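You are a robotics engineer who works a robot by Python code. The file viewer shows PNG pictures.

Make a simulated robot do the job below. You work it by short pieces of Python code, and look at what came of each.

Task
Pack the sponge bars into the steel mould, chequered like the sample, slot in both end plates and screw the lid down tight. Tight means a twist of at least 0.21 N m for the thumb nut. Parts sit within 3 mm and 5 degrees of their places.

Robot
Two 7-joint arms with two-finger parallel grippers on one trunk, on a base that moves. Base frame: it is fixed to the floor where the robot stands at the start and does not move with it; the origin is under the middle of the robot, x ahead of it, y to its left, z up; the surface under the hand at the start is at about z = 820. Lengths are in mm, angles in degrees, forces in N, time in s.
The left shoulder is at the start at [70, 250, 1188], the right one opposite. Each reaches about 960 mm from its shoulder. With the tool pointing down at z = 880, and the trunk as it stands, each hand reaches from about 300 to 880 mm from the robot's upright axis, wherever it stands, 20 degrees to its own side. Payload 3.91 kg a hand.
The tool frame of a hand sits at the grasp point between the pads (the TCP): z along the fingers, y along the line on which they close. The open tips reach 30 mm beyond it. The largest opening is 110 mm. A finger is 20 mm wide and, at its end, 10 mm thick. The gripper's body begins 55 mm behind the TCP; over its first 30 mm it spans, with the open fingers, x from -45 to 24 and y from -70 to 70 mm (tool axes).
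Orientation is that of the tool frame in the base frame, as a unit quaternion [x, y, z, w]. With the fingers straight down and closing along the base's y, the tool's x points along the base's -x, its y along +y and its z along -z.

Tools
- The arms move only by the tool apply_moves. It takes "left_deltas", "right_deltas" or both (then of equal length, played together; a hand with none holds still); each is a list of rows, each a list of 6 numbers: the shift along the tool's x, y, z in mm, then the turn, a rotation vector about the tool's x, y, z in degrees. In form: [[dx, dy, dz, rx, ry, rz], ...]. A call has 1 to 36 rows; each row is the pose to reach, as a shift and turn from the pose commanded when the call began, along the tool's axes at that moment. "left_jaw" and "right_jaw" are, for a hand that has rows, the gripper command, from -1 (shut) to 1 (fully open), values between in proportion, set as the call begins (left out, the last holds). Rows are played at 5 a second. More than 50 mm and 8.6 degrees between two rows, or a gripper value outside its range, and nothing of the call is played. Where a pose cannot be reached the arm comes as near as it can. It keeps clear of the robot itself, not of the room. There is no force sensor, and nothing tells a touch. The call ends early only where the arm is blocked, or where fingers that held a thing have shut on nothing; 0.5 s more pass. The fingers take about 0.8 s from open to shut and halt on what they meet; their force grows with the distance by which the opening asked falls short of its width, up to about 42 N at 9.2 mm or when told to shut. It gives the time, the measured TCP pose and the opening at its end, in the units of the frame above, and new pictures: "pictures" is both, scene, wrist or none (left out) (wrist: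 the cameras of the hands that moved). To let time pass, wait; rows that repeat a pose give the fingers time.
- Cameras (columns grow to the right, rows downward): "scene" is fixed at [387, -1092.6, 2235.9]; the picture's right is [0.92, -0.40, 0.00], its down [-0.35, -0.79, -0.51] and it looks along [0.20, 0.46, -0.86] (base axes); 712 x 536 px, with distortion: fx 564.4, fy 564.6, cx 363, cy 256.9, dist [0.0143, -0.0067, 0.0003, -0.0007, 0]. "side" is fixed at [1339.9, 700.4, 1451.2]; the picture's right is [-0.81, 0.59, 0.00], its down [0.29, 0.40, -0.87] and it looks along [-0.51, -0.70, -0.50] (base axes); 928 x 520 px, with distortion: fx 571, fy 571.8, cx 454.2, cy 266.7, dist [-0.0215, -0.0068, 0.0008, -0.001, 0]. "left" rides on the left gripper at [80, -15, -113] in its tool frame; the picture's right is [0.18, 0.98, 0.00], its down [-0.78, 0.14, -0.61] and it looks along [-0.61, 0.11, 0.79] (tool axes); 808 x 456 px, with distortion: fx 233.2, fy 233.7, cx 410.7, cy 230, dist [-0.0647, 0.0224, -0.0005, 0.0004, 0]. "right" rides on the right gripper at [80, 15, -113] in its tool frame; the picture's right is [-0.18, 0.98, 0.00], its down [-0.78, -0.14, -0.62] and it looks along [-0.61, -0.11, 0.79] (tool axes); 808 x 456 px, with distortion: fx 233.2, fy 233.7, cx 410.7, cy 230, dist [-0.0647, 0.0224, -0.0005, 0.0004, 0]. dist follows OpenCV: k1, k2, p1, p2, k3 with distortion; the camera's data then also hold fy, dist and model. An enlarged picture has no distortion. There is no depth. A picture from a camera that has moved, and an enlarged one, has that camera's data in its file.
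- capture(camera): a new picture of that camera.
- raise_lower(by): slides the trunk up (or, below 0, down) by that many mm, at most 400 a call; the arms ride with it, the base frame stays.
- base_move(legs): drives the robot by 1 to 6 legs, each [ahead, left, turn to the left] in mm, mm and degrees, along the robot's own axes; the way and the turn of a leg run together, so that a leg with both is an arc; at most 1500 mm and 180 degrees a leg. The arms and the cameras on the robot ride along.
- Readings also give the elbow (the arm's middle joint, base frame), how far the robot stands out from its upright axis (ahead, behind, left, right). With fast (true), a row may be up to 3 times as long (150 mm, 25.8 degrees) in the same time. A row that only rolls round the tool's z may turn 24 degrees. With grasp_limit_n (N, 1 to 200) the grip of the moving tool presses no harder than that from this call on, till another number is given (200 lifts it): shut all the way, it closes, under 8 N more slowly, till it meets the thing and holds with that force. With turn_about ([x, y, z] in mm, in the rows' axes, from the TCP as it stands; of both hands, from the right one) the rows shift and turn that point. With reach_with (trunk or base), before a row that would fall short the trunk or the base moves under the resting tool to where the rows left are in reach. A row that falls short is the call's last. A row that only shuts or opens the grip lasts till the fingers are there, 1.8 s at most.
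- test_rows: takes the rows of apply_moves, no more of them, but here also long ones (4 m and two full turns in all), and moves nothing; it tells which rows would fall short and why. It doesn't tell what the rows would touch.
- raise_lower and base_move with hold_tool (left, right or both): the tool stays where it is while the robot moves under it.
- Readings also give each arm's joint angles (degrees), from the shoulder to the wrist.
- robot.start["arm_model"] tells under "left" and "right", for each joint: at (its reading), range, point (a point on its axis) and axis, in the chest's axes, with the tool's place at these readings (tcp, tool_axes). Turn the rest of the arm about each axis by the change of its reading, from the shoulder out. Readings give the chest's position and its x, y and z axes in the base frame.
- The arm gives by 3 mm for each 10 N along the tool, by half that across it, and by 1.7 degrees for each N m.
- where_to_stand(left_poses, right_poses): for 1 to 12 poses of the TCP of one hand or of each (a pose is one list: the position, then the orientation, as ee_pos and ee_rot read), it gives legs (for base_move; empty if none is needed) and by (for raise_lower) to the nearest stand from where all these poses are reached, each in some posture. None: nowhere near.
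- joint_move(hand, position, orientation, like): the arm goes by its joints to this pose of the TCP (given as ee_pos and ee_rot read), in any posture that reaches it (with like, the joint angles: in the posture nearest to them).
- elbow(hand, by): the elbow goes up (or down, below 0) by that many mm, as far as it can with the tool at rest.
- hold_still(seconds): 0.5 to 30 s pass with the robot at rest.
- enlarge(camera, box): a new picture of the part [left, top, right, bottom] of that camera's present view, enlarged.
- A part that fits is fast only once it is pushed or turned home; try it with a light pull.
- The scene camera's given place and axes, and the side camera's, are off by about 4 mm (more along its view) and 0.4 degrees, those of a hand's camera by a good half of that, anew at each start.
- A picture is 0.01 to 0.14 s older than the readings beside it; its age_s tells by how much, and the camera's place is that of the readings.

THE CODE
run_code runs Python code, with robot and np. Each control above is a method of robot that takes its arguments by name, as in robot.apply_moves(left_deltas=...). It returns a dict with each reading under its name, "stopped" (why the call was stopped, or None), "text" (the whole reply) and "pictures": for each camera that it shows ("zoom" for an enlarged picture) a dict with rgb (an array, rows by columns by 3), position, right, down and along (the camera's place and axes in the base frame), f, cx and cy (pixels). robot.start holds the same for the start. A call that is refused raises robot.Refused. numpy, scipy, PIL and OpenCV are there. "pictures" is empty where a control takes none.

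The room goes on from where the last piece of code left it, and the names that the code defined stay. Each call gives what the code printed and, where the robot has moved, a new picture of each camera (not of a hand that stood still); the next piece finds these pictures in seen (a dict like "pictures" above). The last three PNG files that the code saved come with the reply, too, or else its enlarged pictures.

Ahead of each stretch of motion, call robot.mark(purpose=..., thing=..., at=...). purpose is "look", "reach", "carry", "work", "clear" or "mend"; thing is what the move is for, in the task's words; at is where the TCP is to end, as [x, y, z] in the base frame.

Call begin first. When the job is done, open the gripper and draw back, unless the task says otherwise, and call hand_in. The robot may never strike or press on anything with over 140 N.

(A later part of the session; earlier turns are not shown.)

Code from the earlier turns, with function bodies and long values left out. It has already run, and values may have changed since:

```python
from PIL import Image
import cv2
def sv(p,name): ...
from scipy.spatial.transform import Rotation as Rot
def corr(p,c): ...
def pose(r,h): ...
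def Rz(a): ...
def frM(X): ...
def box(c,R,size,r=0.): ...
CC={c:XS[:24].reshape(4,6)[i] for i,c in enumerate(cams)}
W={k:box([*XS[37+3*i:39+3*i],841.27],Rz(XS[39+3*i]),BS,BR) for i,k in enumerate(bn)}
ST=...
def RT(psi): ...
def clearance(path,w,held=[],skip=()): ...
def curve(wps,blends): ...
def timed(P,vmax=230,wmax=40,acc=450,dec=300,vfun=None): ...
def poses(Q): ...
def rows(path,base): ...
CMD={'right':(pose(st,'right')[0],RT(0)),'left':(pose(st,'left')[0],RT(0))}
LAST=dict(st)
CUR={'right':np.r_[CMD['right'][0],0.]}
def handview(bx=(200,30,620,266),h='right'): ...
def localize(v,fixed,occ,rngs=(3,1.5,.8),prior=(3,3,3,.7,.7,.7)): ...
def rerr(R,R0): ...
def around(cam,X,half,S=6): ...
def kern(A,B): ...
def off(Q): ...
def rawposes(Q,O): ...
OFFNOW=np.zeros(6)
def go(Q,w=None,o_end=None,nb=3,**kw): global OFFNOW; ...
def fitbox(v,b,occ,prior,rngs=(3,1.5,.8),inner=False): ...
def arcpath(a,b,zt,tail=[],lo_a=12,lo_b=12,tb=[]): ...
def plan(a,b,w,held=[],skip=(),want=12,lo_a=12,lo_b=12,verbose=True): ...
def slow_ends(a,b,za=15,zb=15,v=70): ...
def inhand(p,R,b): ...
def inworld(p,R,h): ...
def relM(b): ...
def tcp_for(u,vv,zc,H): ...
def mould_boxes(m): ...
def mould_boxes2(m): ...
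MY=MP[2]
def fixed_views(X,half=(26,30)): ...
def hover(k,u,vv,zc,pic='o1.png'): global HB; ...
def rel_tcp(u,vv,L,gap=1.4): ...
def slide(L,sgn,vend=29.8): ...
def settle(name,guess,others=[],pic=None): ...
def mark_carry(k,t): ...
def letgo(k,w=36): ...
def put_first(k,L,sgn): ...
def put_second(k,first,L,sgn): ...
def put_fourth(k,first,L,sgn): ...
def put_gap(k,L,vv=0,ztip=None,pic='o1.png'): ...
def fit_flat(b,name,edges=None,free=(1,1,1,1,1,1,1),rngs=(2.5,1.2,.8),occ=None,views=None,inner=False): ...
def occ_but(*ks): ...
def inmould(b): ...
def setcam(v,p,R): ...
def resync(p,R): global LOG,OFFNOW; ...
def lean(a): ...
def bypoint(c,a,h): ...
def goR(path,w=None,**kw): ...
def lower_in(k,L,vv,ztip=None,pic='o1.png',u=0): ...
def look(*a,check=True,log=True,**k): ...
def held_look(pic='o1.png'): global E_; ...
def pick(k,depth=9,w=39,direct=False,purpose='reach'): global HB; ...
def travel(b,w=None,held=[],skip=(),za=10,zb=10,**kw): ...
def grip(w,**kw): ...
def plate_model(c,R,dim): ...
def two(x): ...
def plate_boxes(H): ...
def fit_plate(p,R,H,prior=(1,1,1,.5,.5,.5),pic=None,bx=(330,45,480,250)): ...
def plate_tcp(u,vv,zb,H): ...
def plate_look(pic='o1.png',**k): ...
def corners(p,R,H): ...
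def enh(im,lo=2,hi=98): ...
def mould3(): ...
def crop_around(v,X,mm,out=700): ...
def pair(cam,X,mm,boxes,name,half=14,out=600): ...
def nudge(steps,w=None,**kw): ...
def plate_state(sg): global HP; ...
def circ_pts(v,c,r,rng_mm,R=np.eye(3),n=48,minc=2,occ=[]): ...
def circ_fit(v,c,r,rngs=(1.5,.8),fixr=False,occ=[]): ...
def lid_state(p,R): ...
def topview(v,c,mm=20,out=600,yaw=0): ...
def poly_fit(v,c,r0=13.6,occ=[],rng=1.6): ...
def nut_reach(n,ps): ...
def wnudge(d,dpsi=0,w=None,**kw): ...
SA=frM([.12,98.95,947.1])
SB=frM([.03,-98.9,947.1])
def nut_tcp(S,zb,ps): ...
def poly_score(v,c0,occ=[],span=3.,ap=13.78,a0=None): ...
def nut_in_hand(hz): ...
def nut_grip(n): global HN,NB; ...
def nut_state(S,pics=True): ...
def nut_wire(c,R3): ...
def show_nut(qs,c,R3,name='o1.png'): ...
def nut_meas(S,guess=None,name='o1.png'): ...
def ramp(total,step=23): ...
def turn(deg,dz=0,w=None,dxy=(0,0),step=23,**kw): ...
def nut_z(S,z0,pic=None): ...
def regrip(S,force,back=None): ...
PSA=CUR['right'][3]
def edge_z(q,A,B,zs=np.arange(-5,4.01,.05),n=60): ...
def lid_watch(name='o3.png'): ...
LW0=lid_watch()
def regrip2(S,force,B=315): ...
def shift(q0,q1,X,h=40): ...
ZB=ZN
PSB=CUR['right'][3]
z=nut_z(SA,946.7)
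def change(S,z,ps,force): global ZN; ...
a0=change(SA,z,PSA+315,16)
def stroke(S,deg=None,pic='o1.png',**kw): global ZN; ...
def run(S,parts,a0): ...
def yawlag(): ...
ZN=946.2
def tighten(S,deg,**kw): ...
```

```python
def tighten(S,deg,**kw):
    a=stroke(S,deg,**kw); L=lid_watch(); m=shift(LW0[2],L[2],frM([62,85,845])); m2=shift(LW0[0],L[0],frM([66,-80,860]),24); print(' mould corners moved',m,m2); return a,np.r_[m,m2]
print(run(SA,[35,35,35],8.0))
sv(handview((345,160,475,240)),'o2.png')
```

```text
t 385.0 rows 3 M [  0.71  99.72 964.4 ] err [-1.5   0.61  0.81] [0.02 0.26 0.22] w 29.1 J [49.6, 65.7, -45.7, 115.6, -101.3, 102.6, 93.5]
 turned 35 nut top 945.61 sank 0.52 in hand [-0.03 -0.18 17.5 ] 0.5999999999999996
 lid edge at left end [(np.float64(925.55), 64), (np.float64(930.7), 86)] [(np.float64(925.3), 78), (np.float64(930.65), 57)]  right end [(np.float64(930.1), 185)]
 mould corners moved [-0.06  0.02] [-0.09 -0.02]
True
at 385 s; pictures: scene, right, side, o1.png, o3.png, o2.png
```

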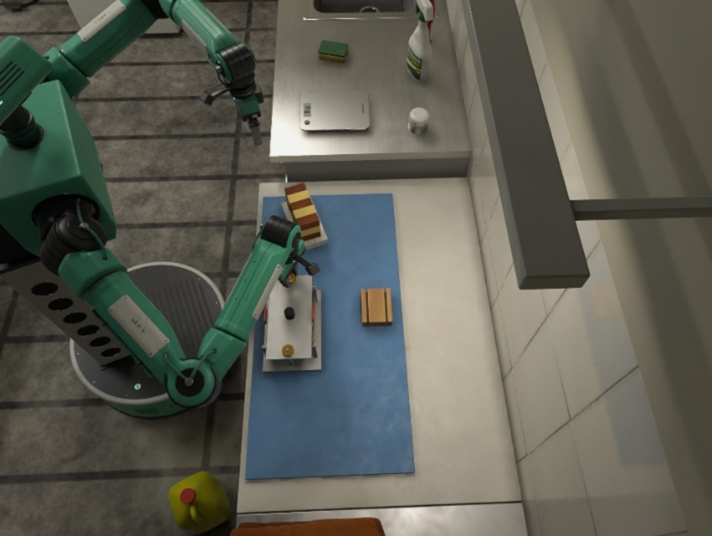

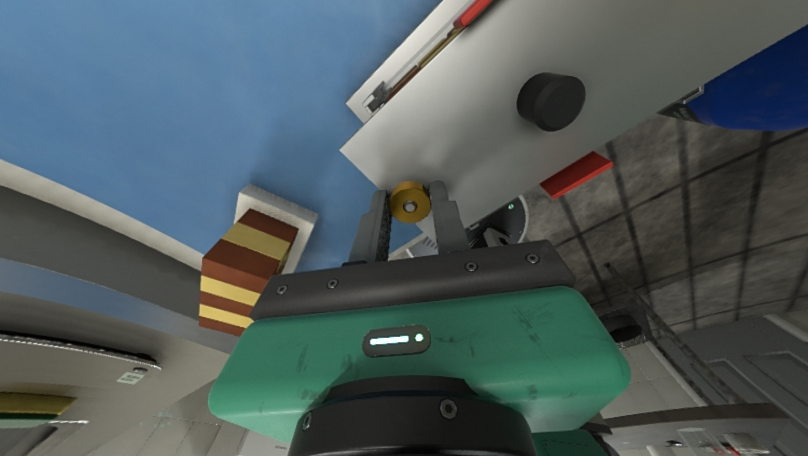

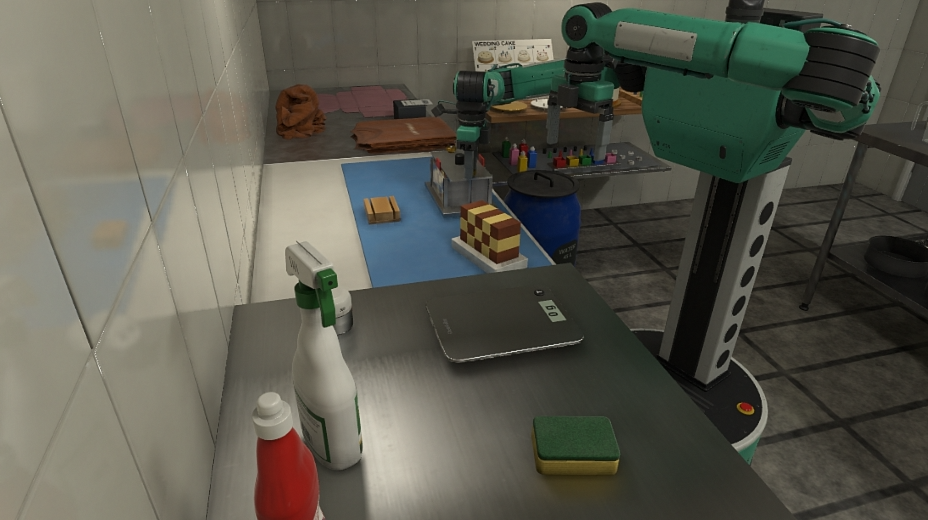

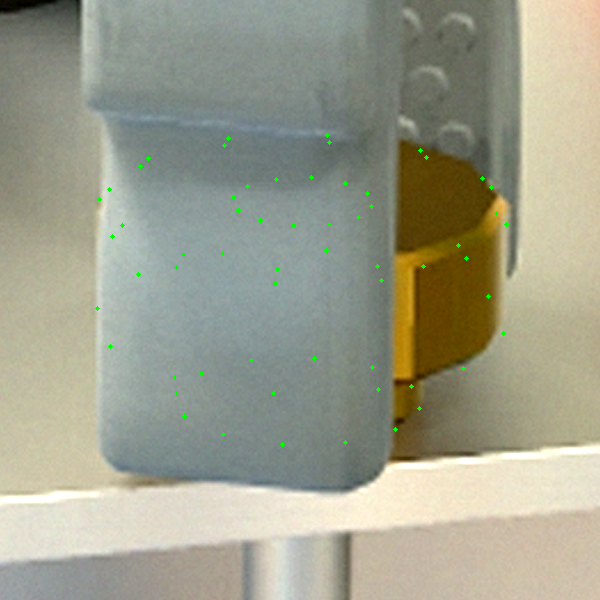

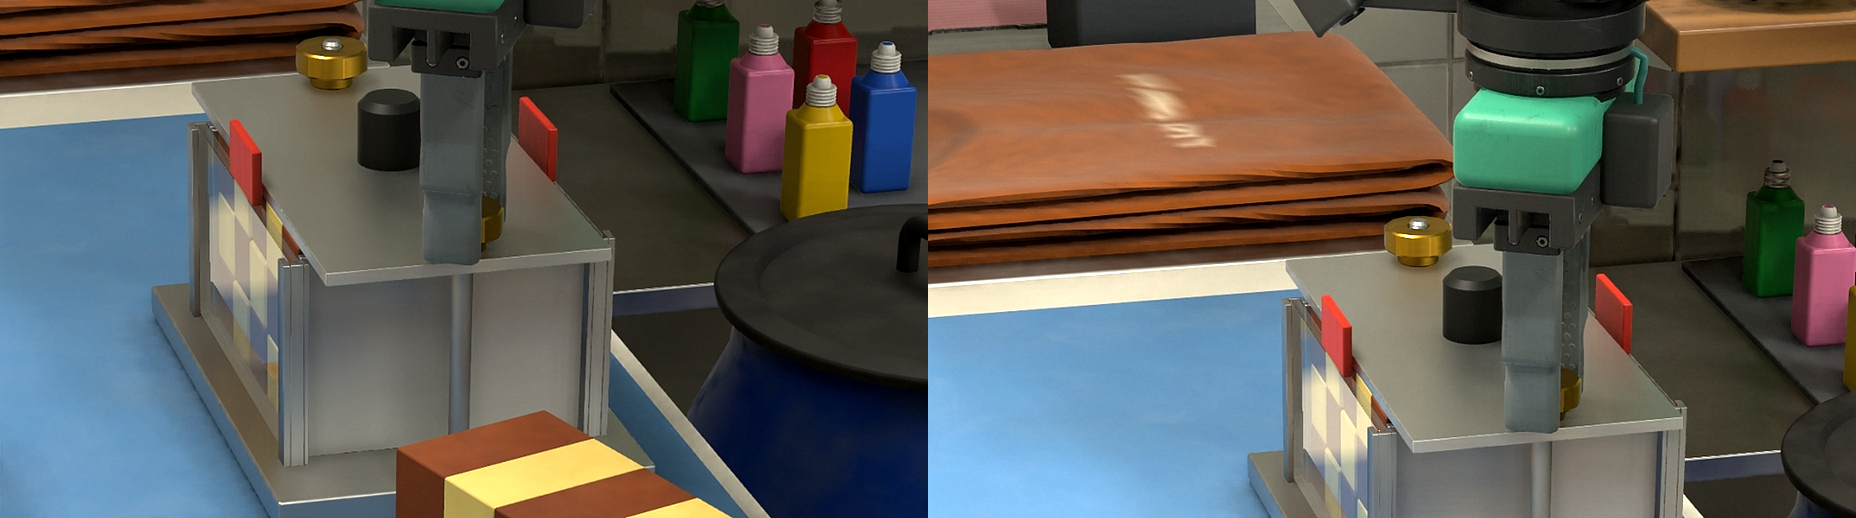

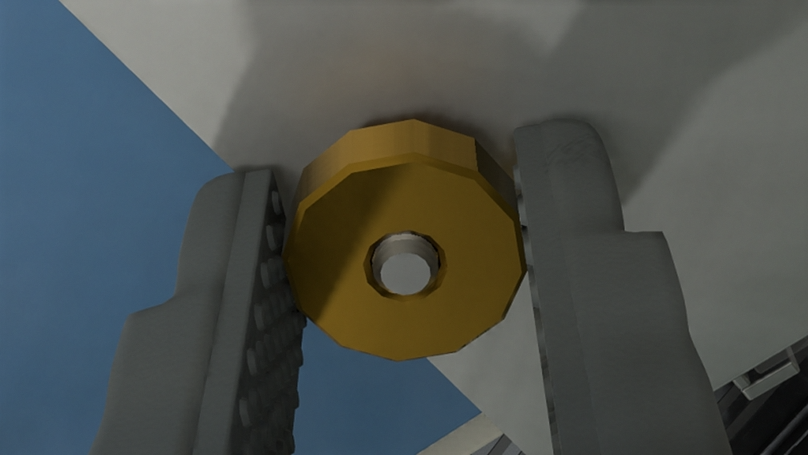

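```python
ZN=946.08
def handpic(): return robot.capture(camera='right')['pictures']['right']
tighten(SA,33,w=0,grasp_limit_n=200,step=8); yawlag(); HP0=handpic()
sv(handview((345,160,475,240)),'o2.png')
```

```text
t 386.8 rows 6 M [  0.79 100.61 962.8 ] err [-1.1   1.41 -0.67] [-0.34  0.35  0.79] w 28.3 J [48.3, 65.0, -43.9, 115.6, -102.0, 103.7, 125.8]
 turned 33 nut top 946.07 sank 0.01 in hand [ 0.27 -0.17 17.5 ] 2.6999999999999993
 lid edge at left end [(np.float64(925.5), 62), (np.float64(930.7), 88)] [(np.float64(925.3), 78), (np.float64(930.6), 70)]  right end [(np.float64(930.1), 185)]
 mould corners moved [-0.09  0.01] [0.05 0.03]
 look n 147 res 0.21 sd 0.11 miss [-3.97  1.35 -1.05 -0.11  0.21  0.92] vs readings [-1.48  0.26 -0.89] [ 0.16 -0.34  0.17]
at 387 s; pictures: scene, right, side, o1.png, o3.png, o2.png
```

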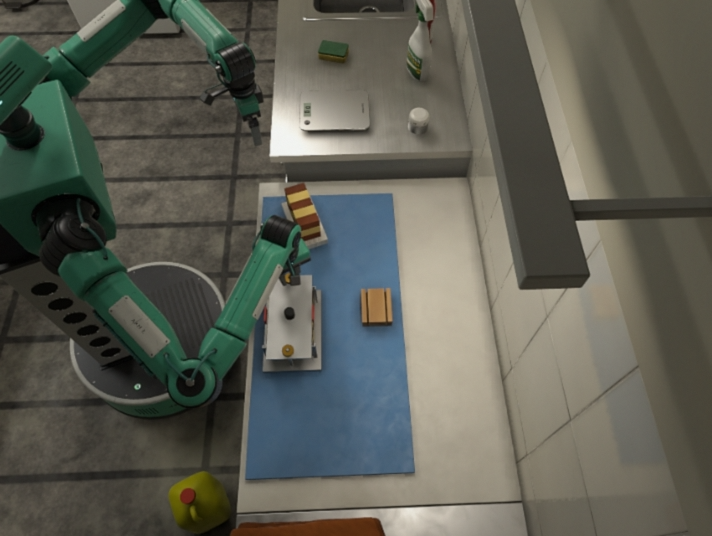

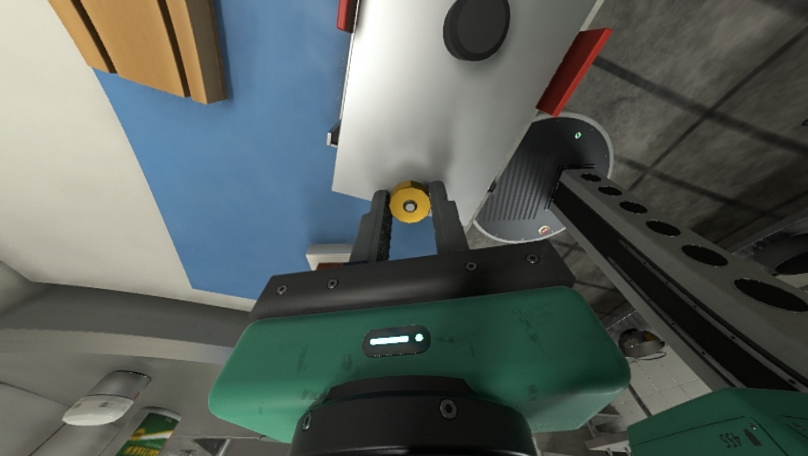

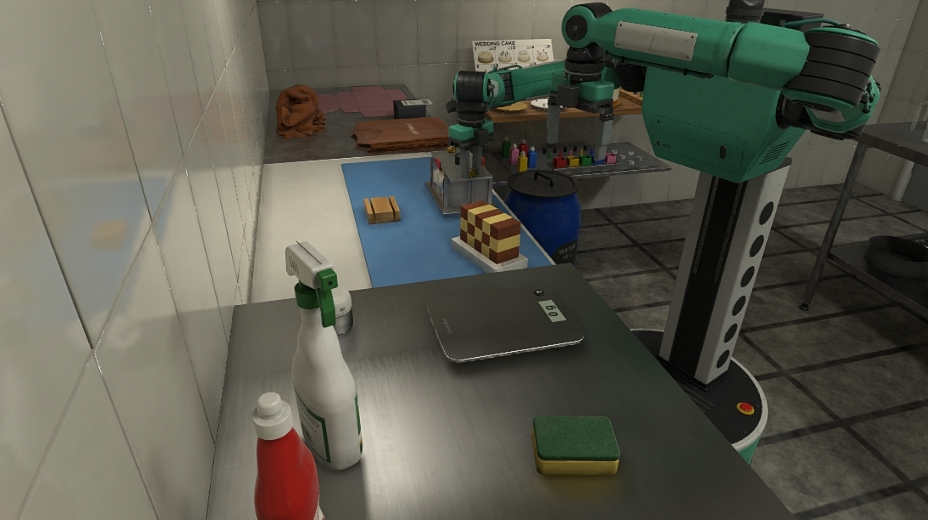

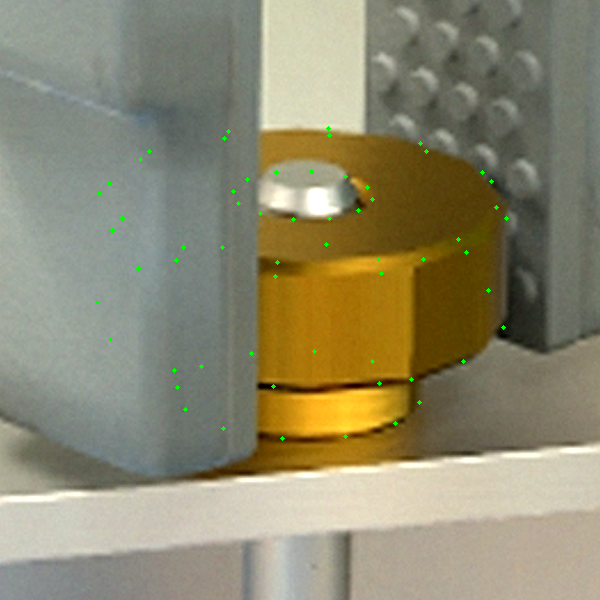

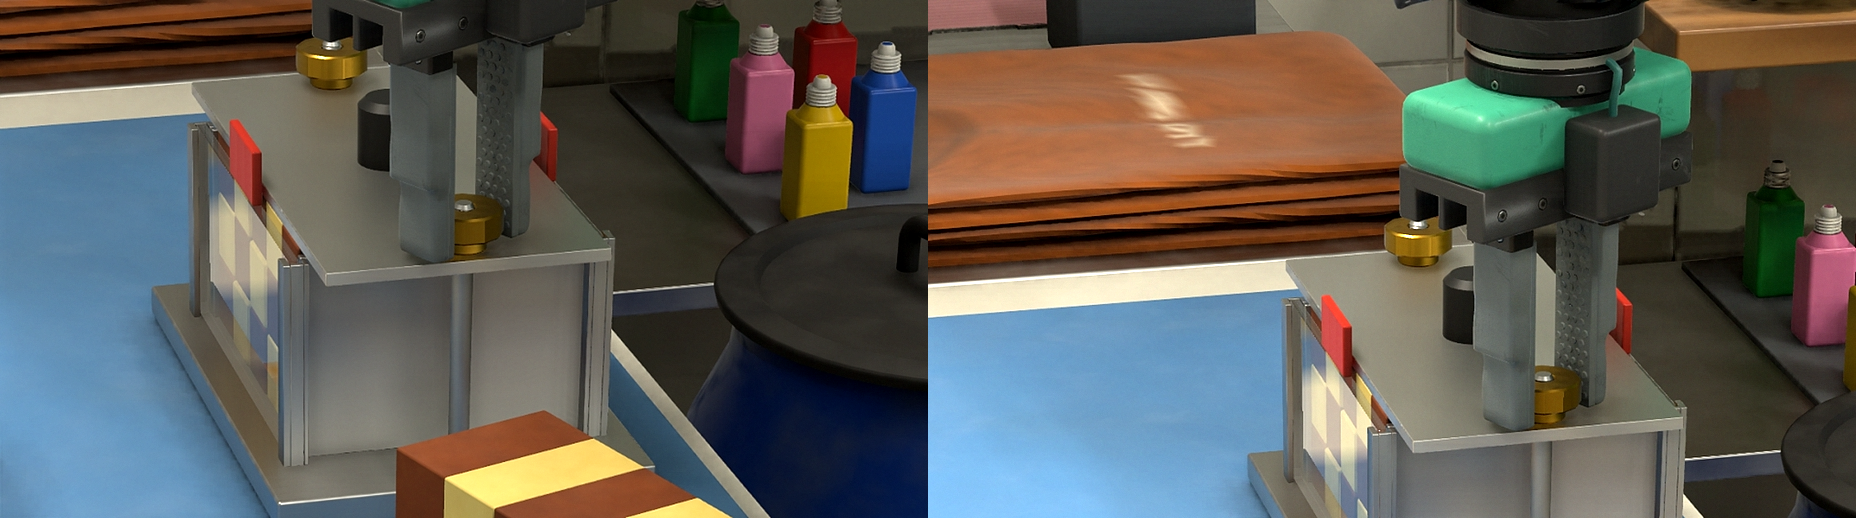

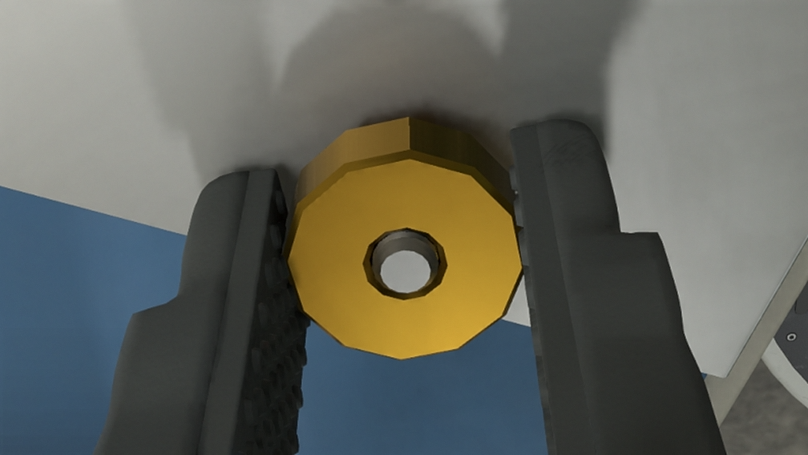

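```python
def springback(P0,P1):
    """turn of the hand between two hand pictures, from far things"""
    g0,g1=[cv2.GaussianBlur(cv2.cvtColor(P['rgb'],cv2.COLOR_RGB2GRAY),(0,0),.8) for P in(P0,P1)]
    m=np.full(g0.shape,255,np.uint8); m[170:,195:645]=0; m[:260,300:640]=0
    u=cv2.goodFeaturesToTrack(g0,300,.01,8,mask=m); v,st,er=cv2.calcOpticalFlowPyrLK(g0,g1,u,None,winSize=(21,21)); k=st[:,0]>0
    K=np.array([[233.2,0,410.7],[0,233.7,230],[0,0,1]]); dd=np.array([-0.0647,0.0224,-0.0005,0.0004,0]); Rc=np.c_[P0['right'],P0['down'],P0['along']]
    def ray(x):
        r=np.c_[cv2.undistortPoints(x,K,dd)[:,0],np.ones(len(x))]@Rc.T; return r/np.linalg.norm(r,axis=1)[:,None]
    a,b=ray(u[k]),ray(v[k]); w=np.ones(len(a))
    for i in range(6):
        R_,_=Rot.align_vectors(a,b,w); e=np.linalg.norm(a-R_.apply(b),axis=1); w=1/(1+(e/np.median(e))**2)
    return np.degrees(R_.as_rotvec()),len(a),round(float(np.degrees(np.median(e))),3)
ZA=ZN; PSA=CUR['right'][3]; ST['nutA']=box(np.r_[SA[:2],ZA-8],Rz(MY),[30,30,16])
robot.mark(purpose='clear',thing='thumb nut',at=CUR['right'][:3].round(1).tolist()); grip(42); assert LAST['right_grip_width']>38
print('spring-back',springback(HP0,handpic()),'flats',nut_in_hand(17))
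def change(S,z,ps,force):
    global ZN
    a=CUR['right'].copy(); b=np.r_[S[:2]+[1.2,-.5],z+17.6,ps]
    P=plan(a,b,42,[],(),lo_a=22,lo_b=22); Q=timed(P,vfun=slow_ends(a,b,12,12))
    t=robot.test_rows(right_deltas=rows(rawposes(Q,np.tile(OFFNOW,(len(Q),1))),CMD['right']))['text']; print(len(Q),t); assert t.startswith('every row')
    robot.mark(purpose='reach',thing='thumb nut',at=b[:3].round(1).tolist()); go(Q,o_end=OFFNOW,nb=1); ZN=z
    hz=pose(LAST,'right')[0][2]-ZN; c,an,s=nut_in_hand((hz+17.5)/2); d=RT(ps)@(c-[0,-.28,17.5]); print(' open: nut in hand',c,an,s); assert np.abs(d).max()<3.5
    wnudge(d*.8,0,0,grasp_limit_n=force); assert 26<LAST['right_grip_width']<32
    c,an,s=nut_in_hand(17.5); print(' shut: nut in hand',c,an)
    robot.mark(purpose='work',thing='thumb nut',at=CUR['right'][:3].round(1).tolist()); return an
z=nut_z(SB,ZB); print(z)
a0=change(SB,ZB,PSB+180,200)
tighten(SB,25,step=8); yawlag(); HP0=handpic()
sv(handview((345,160,475,240)),'o2.png')
```

```text
t 387.4 rows 1 M [  1.31 100.39 964.  ] err [-0.7   1.01  0.53] [-0.33  0.03 -0.01] w 42.2 J [48.3, 65.0, -43.8, 115.7, -102.1, 103.6, 126.6]
spring-back (array([-0.06, -0.17, -0.8 ]), 131, 0.091) flats (array([ 0.44,  0.51, 17.  ]), np.float64(3.5), np.float64(25.1))
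945.28
 arc 1010 0 [('nutA', (-0.8, 1)), ('nutB', (-0.1, 36)), ('lid', (3.2, 0)), ('B1', (9.6, 0))]
21 every row is in reach
t 392.1 rows 21 M [ -1.74 -99.32 963.3 ] err [-3.16  0.91  0.28] [0.21 0.03 0.23] w 42.2 J [42.7, 95.5, -50.5, 110.8, -88.9, 81.4, -24.9]
 open: nut in hand [ 0.65  0.87 17.83] -12.600000000000001 15.1
t 392.7 rows 1 M [  0.99 -99.96 961.8 ] err [-1.85 -0.34 -0.95] [0.21 0.03 0.13] w 27.7 J [42.7, 95.2, -50.5, 110.4, -88.9, 81.5, -24.9]
 shut: nut in hand [ 0.22 -0.31 17.5 ] -12.399999999999999
t 394.0 rows 5 M [ -0.3  -98.32 962.4 ] err [-2.45  1.66 -0.26] [0.11 0.17 1.04] w 28.9 J [42.2, 95.0, -49.8, 110.5, -89.1, 81.8, -0.6]
 turned 25 nut top 945.24 sank -0.11 in hand [-0.66 -0.29 17.5 ] 10.399999999999999
 lid edge at left end [(np.float64(925.55), 66), (np.float64(929.6), 47), (np.float64(930.95), 48)] [(np.float64(925.3), 79), (np.float64(930.55), 74)]  right end [(np.float64(928.4), 81), (np.float64(930.15), 216)]
 mould corners moved [-0.09 -0.02] [-0.08  0.11]
 look n 149 res 0.08 sd 0.12 miss [-2.86  0.45 -0.27 -0.    0.46  1.63] vs readings [0.11 0.13 0.68] [-0.18  0.09  0.64]
at 394 s; pictures: scene, right, side, o1.png, o3.png, o2.png
```

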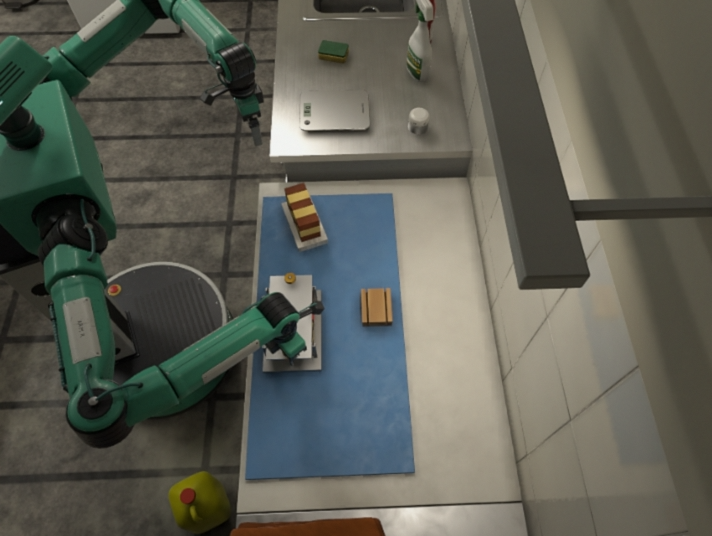

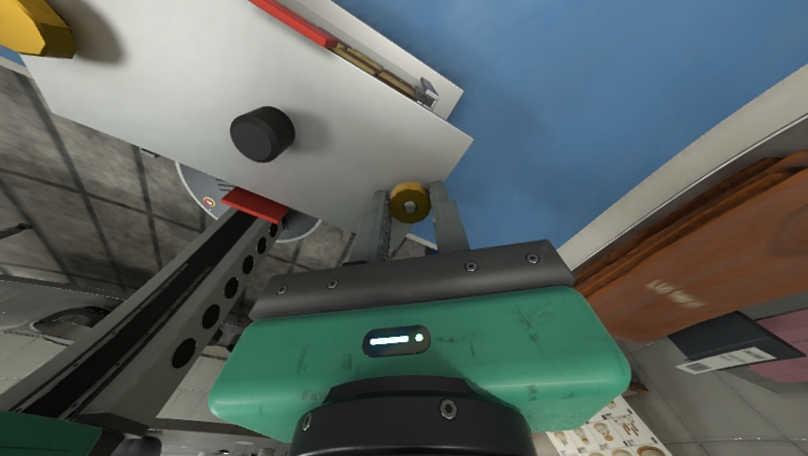

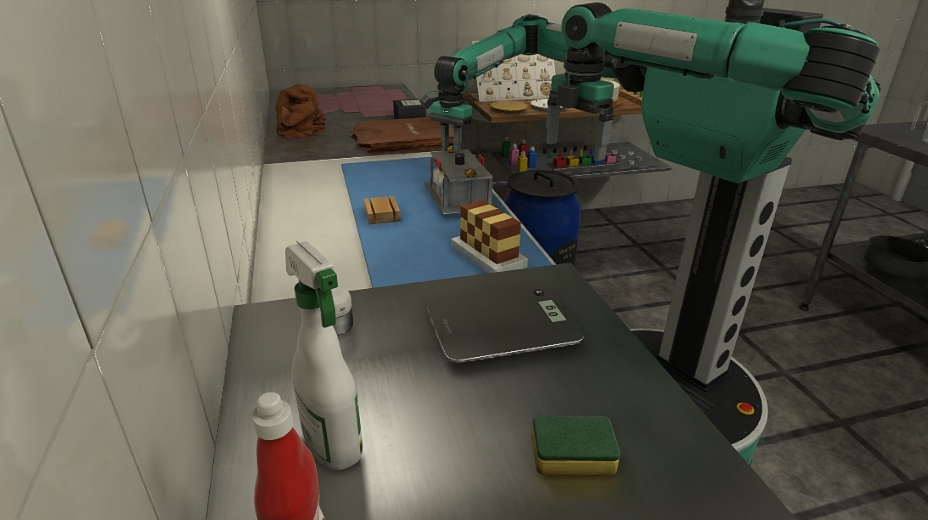

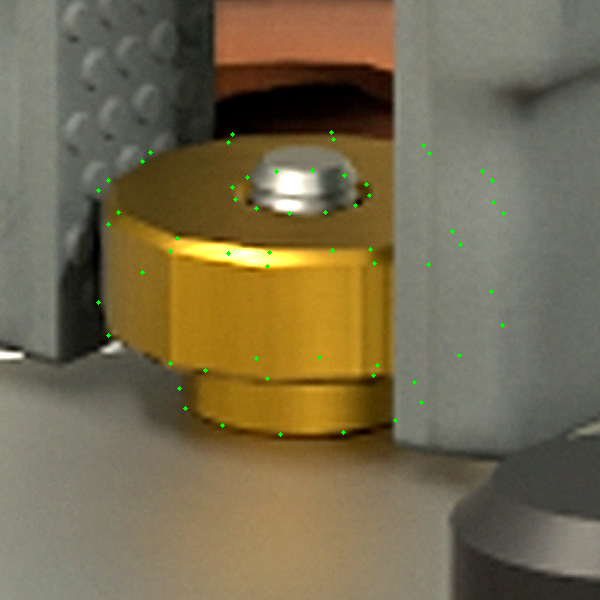

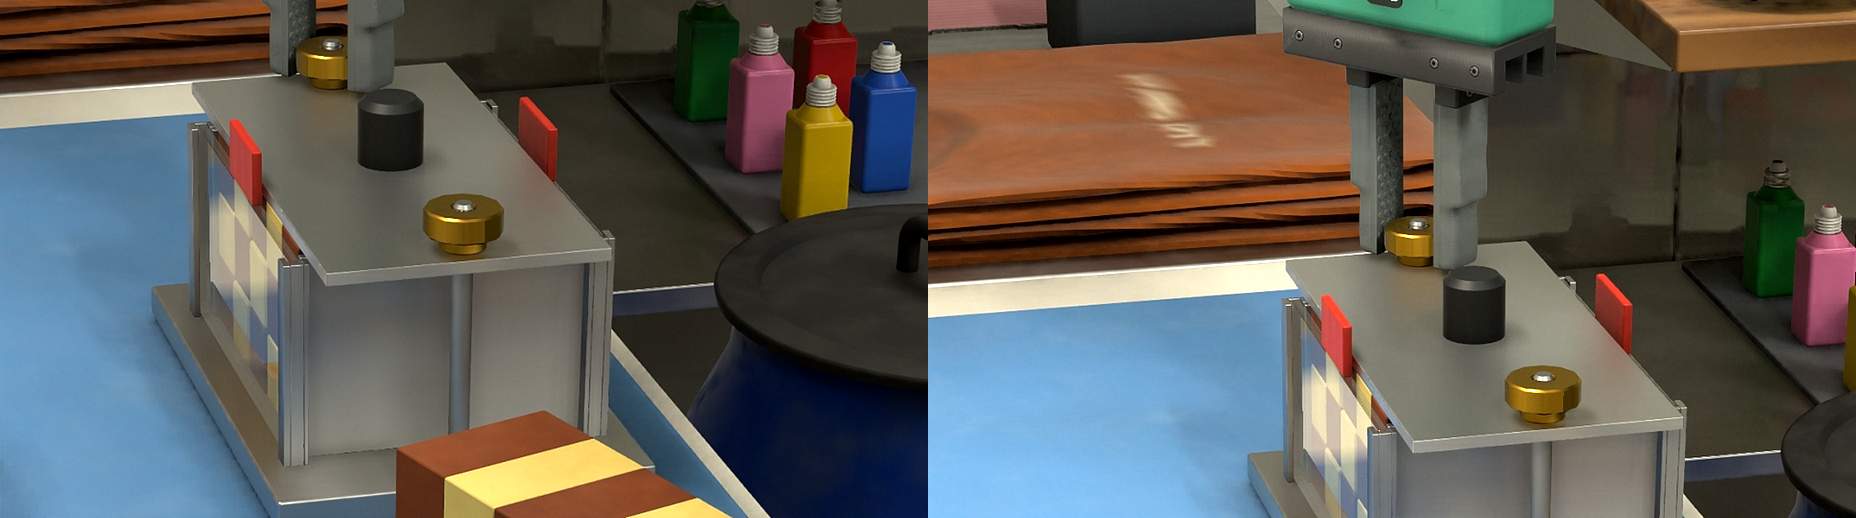

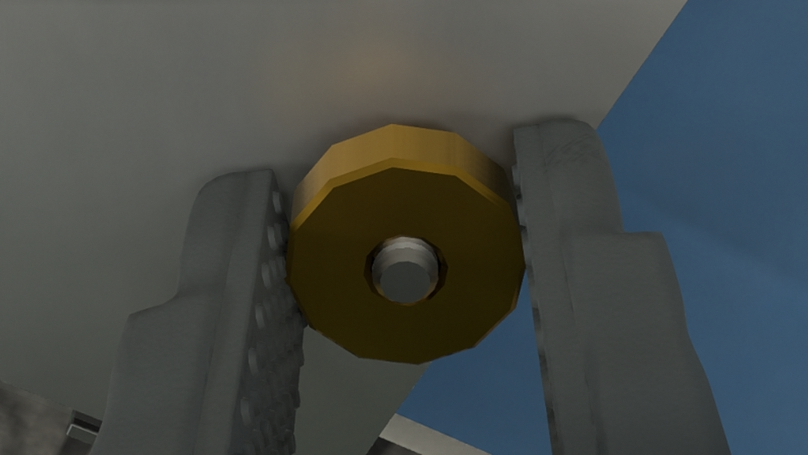

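```python
print(nut_z(SA,946.1,'o1.png'))
import glob,os
fs=sorted(glob.glob('*_zoom.png'),key=lambda s:int(s.split('_')[0])); print(os.getcwd(),fs[-60:])
q=corr(around('scene',np.r_[SA[:2],946],14),CC['scene']); c,a,s=poly_score(q,np.r_[SA[:2],946.1]); print(c-SA,a,s,'expected',(PSA+3.5)%30)
sv(crop_around(q,np.r_[SA[:2],942],22,600),'o2.png')
```

```text
946.1
/workdir/runs/start0 []
[ 0.21  0.1  -1.  ] 9.4 17.1 expected 9.400000000000034
at 394 s; pictures: o1.png, o2.png
```

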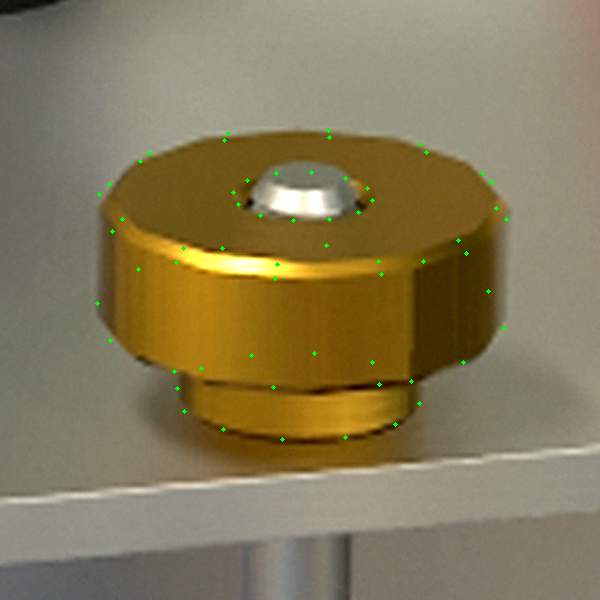

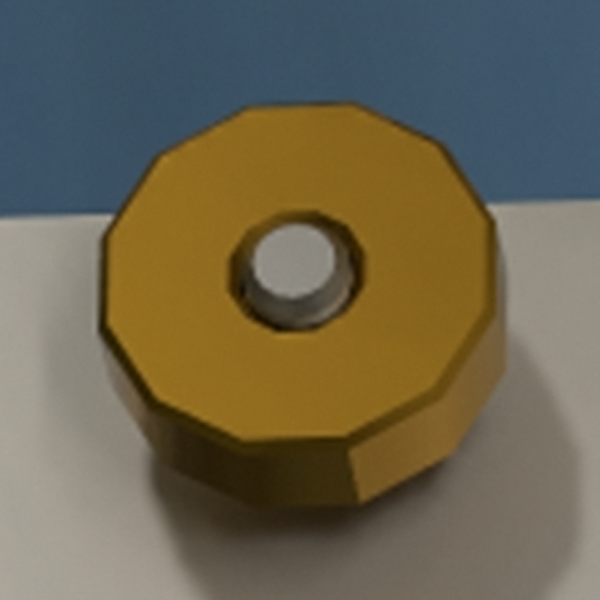

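```python
a=CUR['right'].copy(); b=a+[-30,-45,140,0]
robot.mark(purpose='clear',thing='thumb nut',at=b[:3].round(1).tolist()); grip(42); assert LAST['right_grip_width']>38
print('spring-back',springback(HP0,handpic()),'flats',nut_in_hand(17.3)); PSB=a[3]; FLB=nut_in_hand(17.3)[1]
P=curve([a,a+[0,0,60,0],b],[(30,40)]); Q=timed(P,vfun=slow_ends(a,b,12,0))
print(clearance(poses(Q),110,[],())[:4], robot.test_rows(right_deltas=rows(rawposes(Q,np.tile(OFFNOW,(len(Q),1))),CMD['right']))['text'])
go(Q,110,o_end=OFFNOW,nb=1)
L=lid_watch('o1.png'); print(nut_z(SA,946.1),nut_z(SB,945.2))
for S,z,ex in((SA,946.1,9.4),(SB,945.2,(PSB+FLB)%30)):
    q=corr(around('scene',np.r_[S[:2],z],14),CC['scene']); c,an,s=poly_score(q,np.r_[S[:2],z]); print(c-S,an,s,'expected',round(ex,1))
sv(corr(around('scene',frM([0,0,890]),60),CC['scene']),'o2.png'); sv(corr(around('side',frM([40,0,885]),24),CC['side']),'o3.png')
```

```text
t 394.7 rows 1 M [  0.73 -99.31 963.  ] err [-1.85  0.36  0.34] [ 0.01  0.04 -0.01] w 41.8 J [42.2, 95.0, -49.7, 110.4, -89.0, 82.0, 0.4]
spring-back (array([ 0.03,  0.06, -1.58]), 255, 0.084) flats (array([-0.72,  0.08, 17.3 ]), np.float64(12.3), np.float64(15.0))
[('lid', (10.0, 0)), ('B8', (15.4, 0)), ('Y2', (15.4, 0)), ('w-1', (21.0, 0))] every row is in reach
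t 396.5 rows 7 M [  -9.26 -152.26 1101.4 ] err [-0.55 -0.24 -1.26] [ 0.04 -0.19 -0.02] w 109.7 J [48.7, 101.9, -39.2, 106.2, -79.6, 97.3, -7.9]
 lid edge at left end [(np.float64(925.5), 73), (np.float64(929.6), 48), (np.float64(930.95), 47)] [(np.float64(925.3), 85), (np.float64(930.65), 53)]  right end [(np.float64(928.4), 80), (np.float64(930.15), 217)]
946.1 945.2
[ 0.21  0.1  -1.  ] 9.2 17.1 expected 9.4
[ 0.16  0.02 -1.9 ] 29.2 5.9 expected 29.1
at 397 s; pictures: scene, right, side, o1.png, o2.png, o3.png
```

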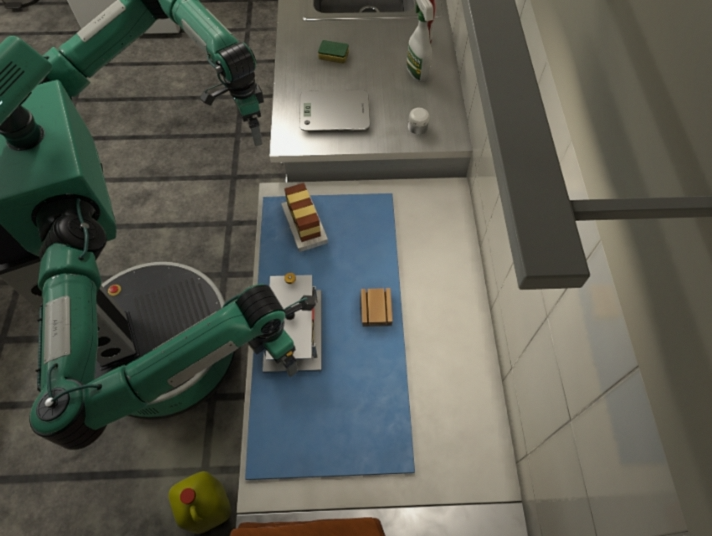

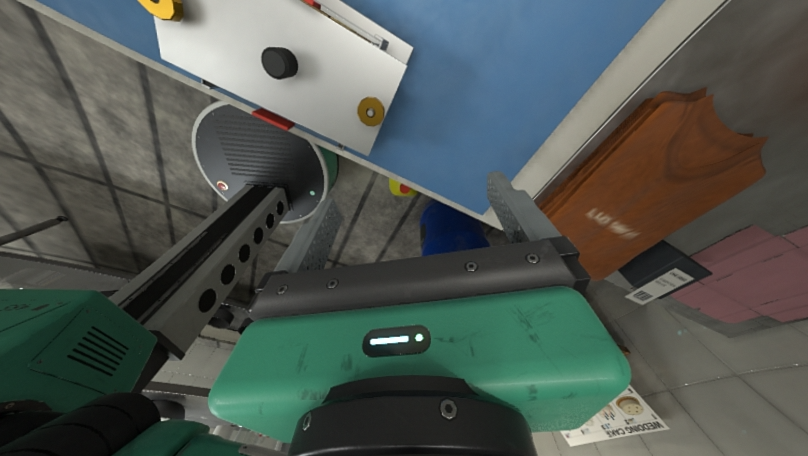

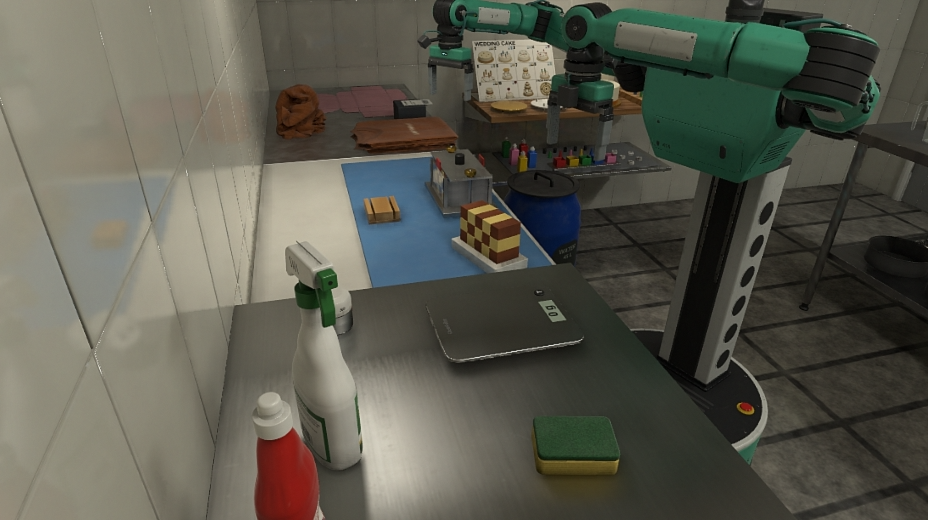

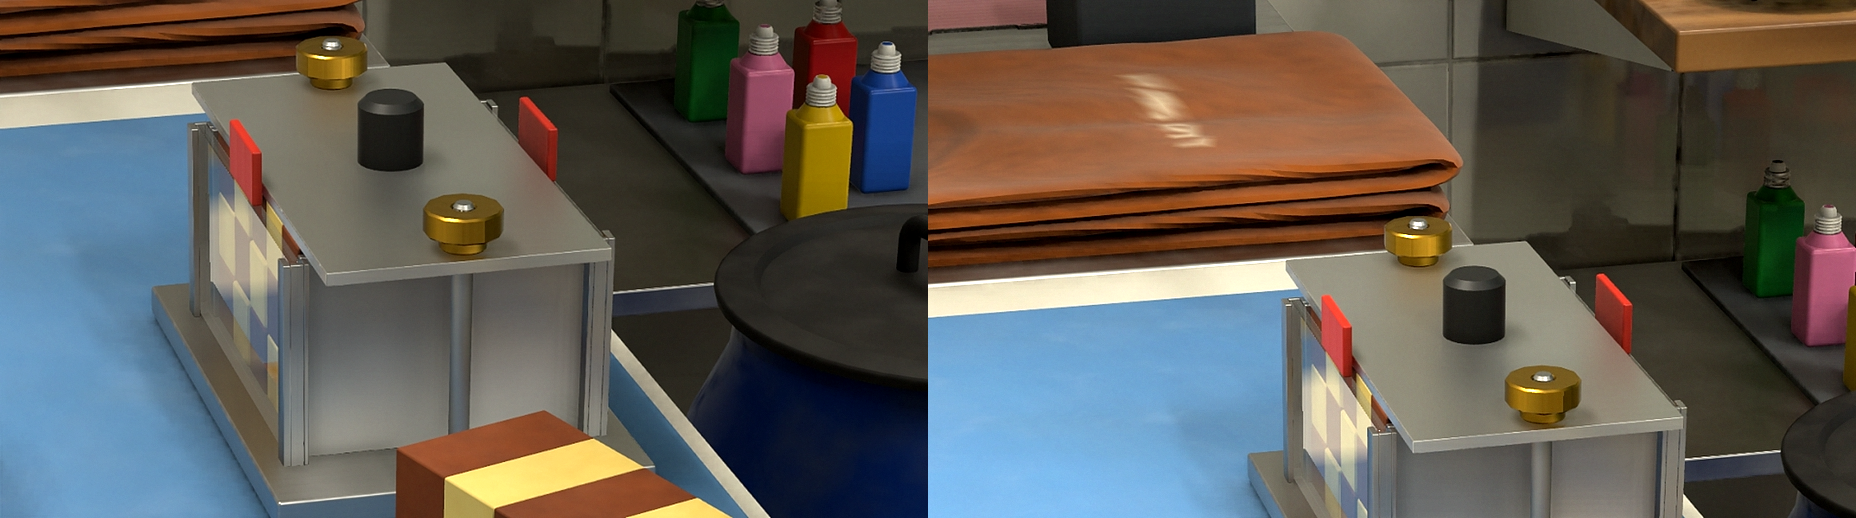

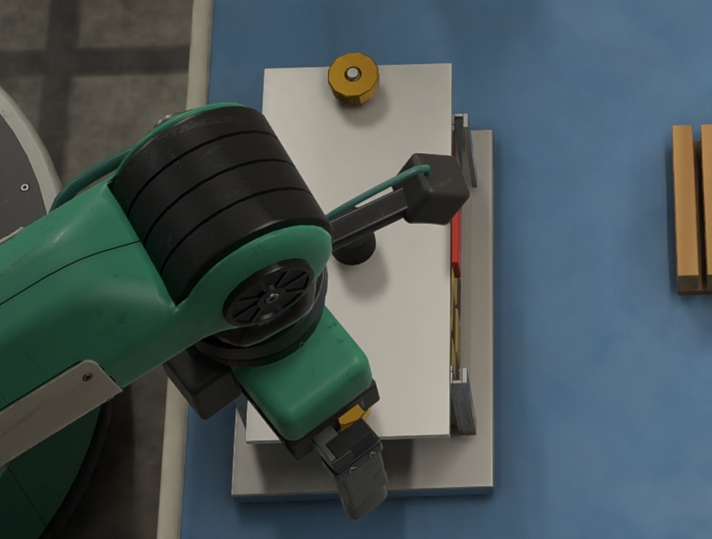

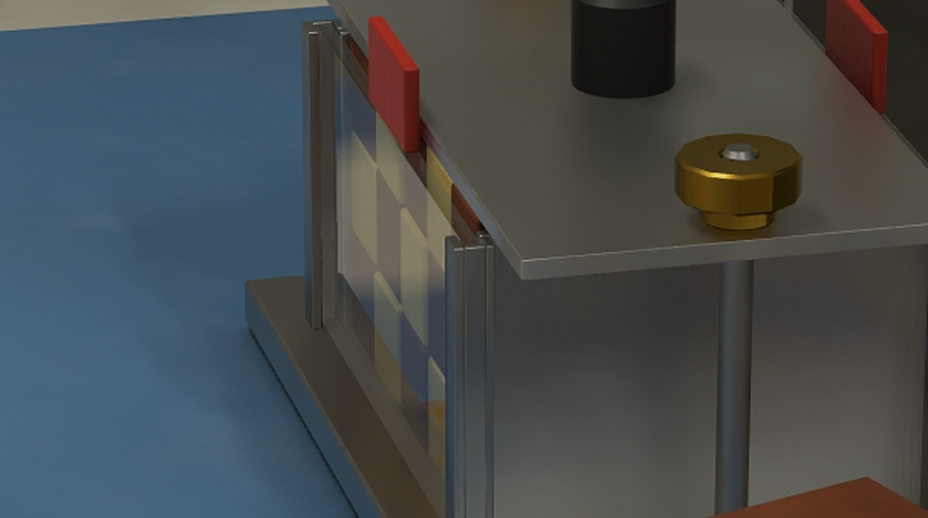

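```python
for nm,X,h in (('knob',frM([0,0,945]),40),('lid corner A',frM([54,113,928]),14),('lid corner B',frM([54,-114,928]),14),('tab far',frM([59.5,0,932]),24),('tab near',frM([-59.5,0,936]),20)):
    print(nm,shift(LW0[0],L[0],X,h))
X=frM([56,20,900]); A=crop_around(LW0[0],X,55,800)['rgb']; B=crop_around(L[0],X,55,800)['rgb']
Image.fromarray(np.hstack([enh(A,1,99.5),enh(B,1,99.5)])).save('o1.png')
s0=robot.start['pictures']; print(s0.keys())
Image.fromarray(np.hstack([s0['scene']['rgb'],robot.capture(camera='scene')['pictures']['scene']['rgb']])).save('o2.png')
sv(handview((130,0,450,180)),'o3.png')
print({k:(relM(b) if isinstance(b,dict) else None) for k,b in W.items()})
```

```text
knob [-1.14  0.31]
lid corner A [-1.98 -0.2 ]
lid corner B [-0.64  0.35]
tab far [-0.14 -0.06]
tab near [-0.12  0.02]
dict_keys(['scene', 'right', 'left', 'side'])
{'B6': array([  1.07,  57.2 , 855.3 ,   0.  ,   0.  ,  -0.02]), 'Y7': array([ -0.33,  29.81, 855.3 ,   0.  ,   0.  ,  -0.01]), 'B3': array([  0.28, -57.06, 855.3 ,  -0.  ,   0.  ,   0.07]), 'Y4': array([  0.48, -29.48, 855.3 ,   0.  ,   0.  ,  -0.23]), 'B5': array([ -0.57,   0.01, 855.3 ,  -0.  ,   0.  ,  -0.25]), 'Y5': array([ -0.65, -58.3 , 883.3 ,   0.  ,   0.  ,   0.  ]), 'B7': array([ -0.27, -29.7 , 883.3 ,   0.  ,   0.  ,  -0.64]), 'Y6': array([ -0.  ,  57.97, 883.3 ,   0.  ,   0.  ,  -0.36]), 'B2': array([  0.24,  30.58, 883.3 ,   0.  ,   0.  ,  -0.34]), 'Y1': array([ -0.5 ,  -0.27, 883.3 ,  -0.  ,   0.  ,  -0.1 ]), 'B1': array([  1.33,  57.05, 911.3 ,  -0.  ,   0.  ,  -0.27]), 'Y3': array([ -0.33,  29.67, 911.3 ,  -0.  ,   0.  ,  -0.26]), 'B8': array([ -0.3, -57.9, 911.3,   0. ,   0. ,   0. ]), 'Y2': array([ -0.35, -29.89, 911.3 ,   0.  ,   0.  ,  -0.28]), 'B4': array([ -1.39,  -0.15, 911.3 ,   0.  ,   0.  ,  -0.18])}
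at 397 s; pictures: o1.png, o2.png, o3.png
```

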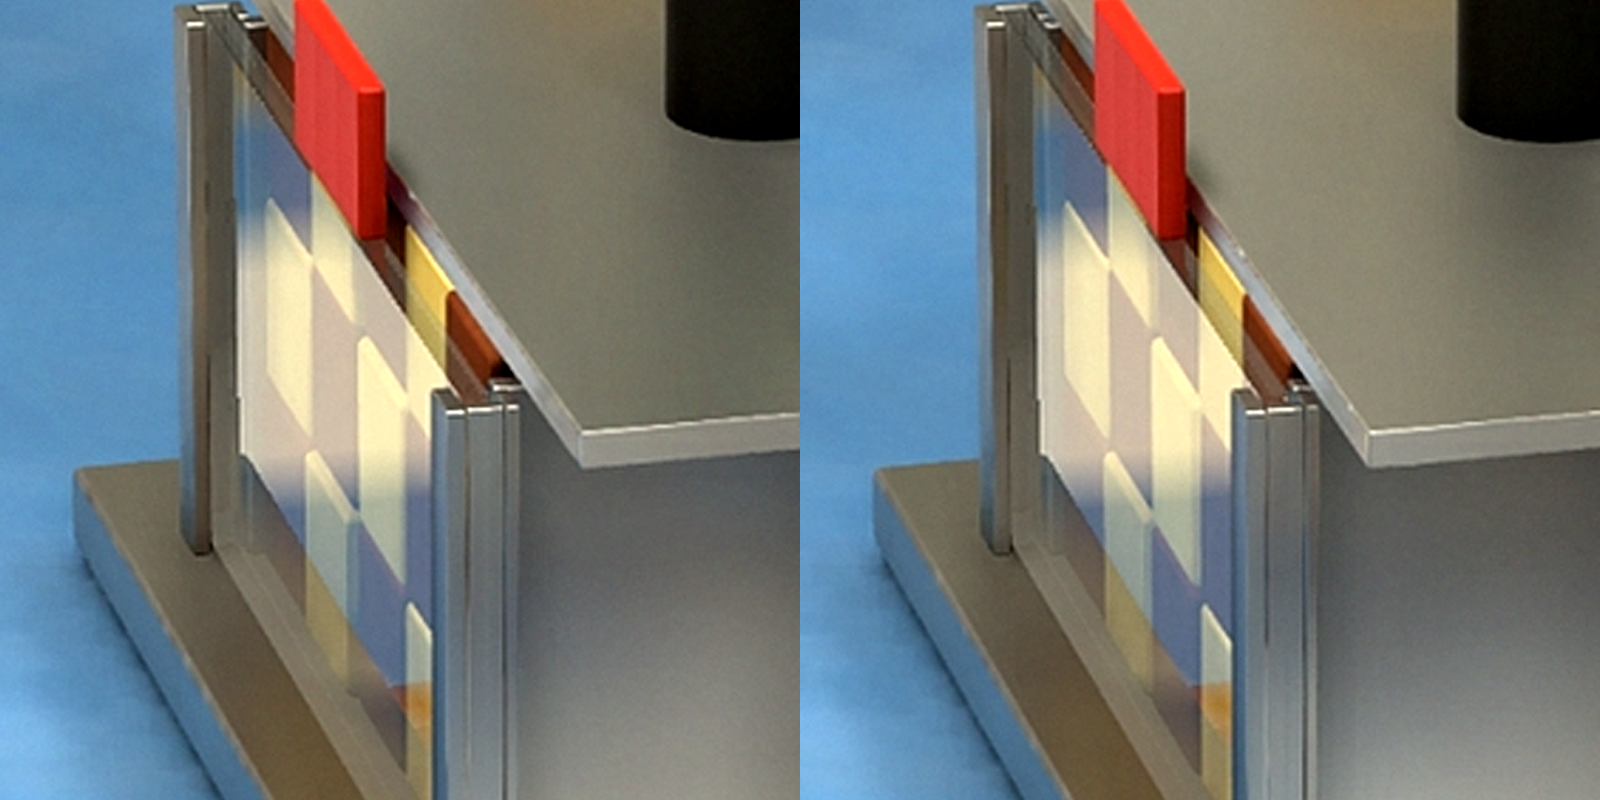

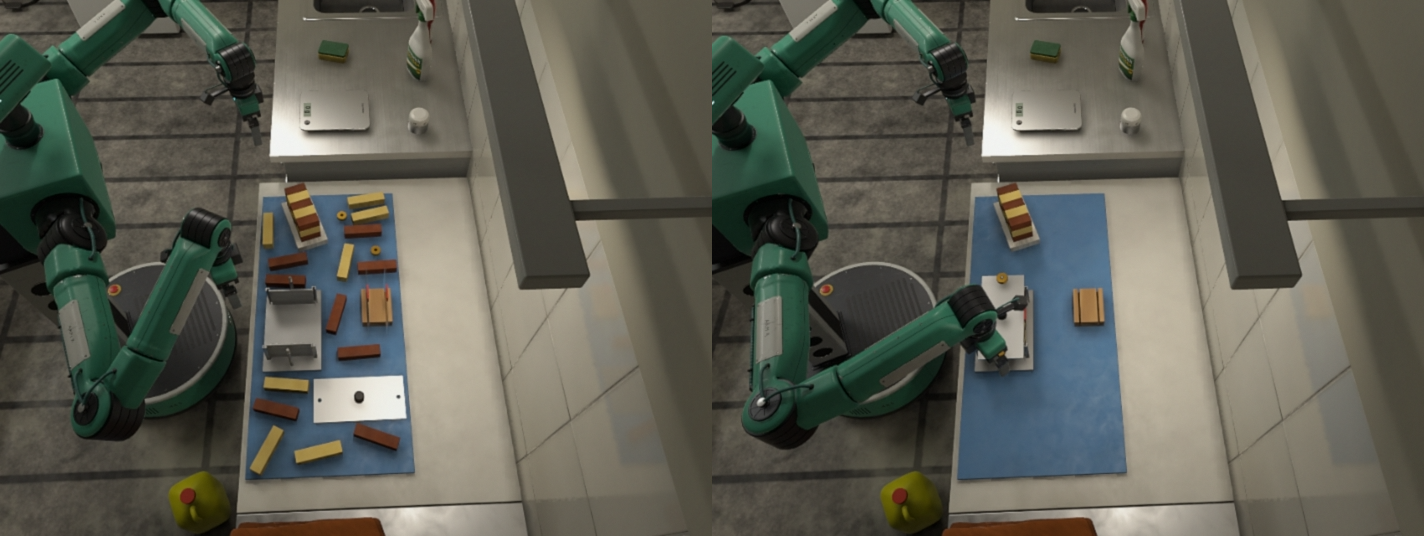

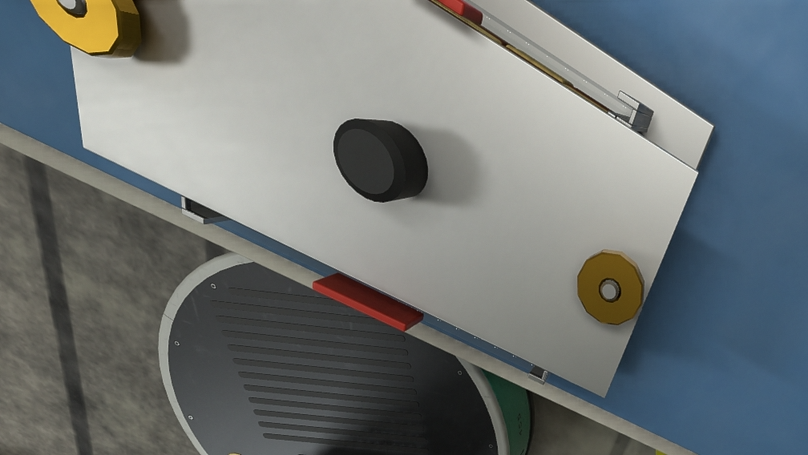

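Request:
hand_in()

```text
Handed in.
```

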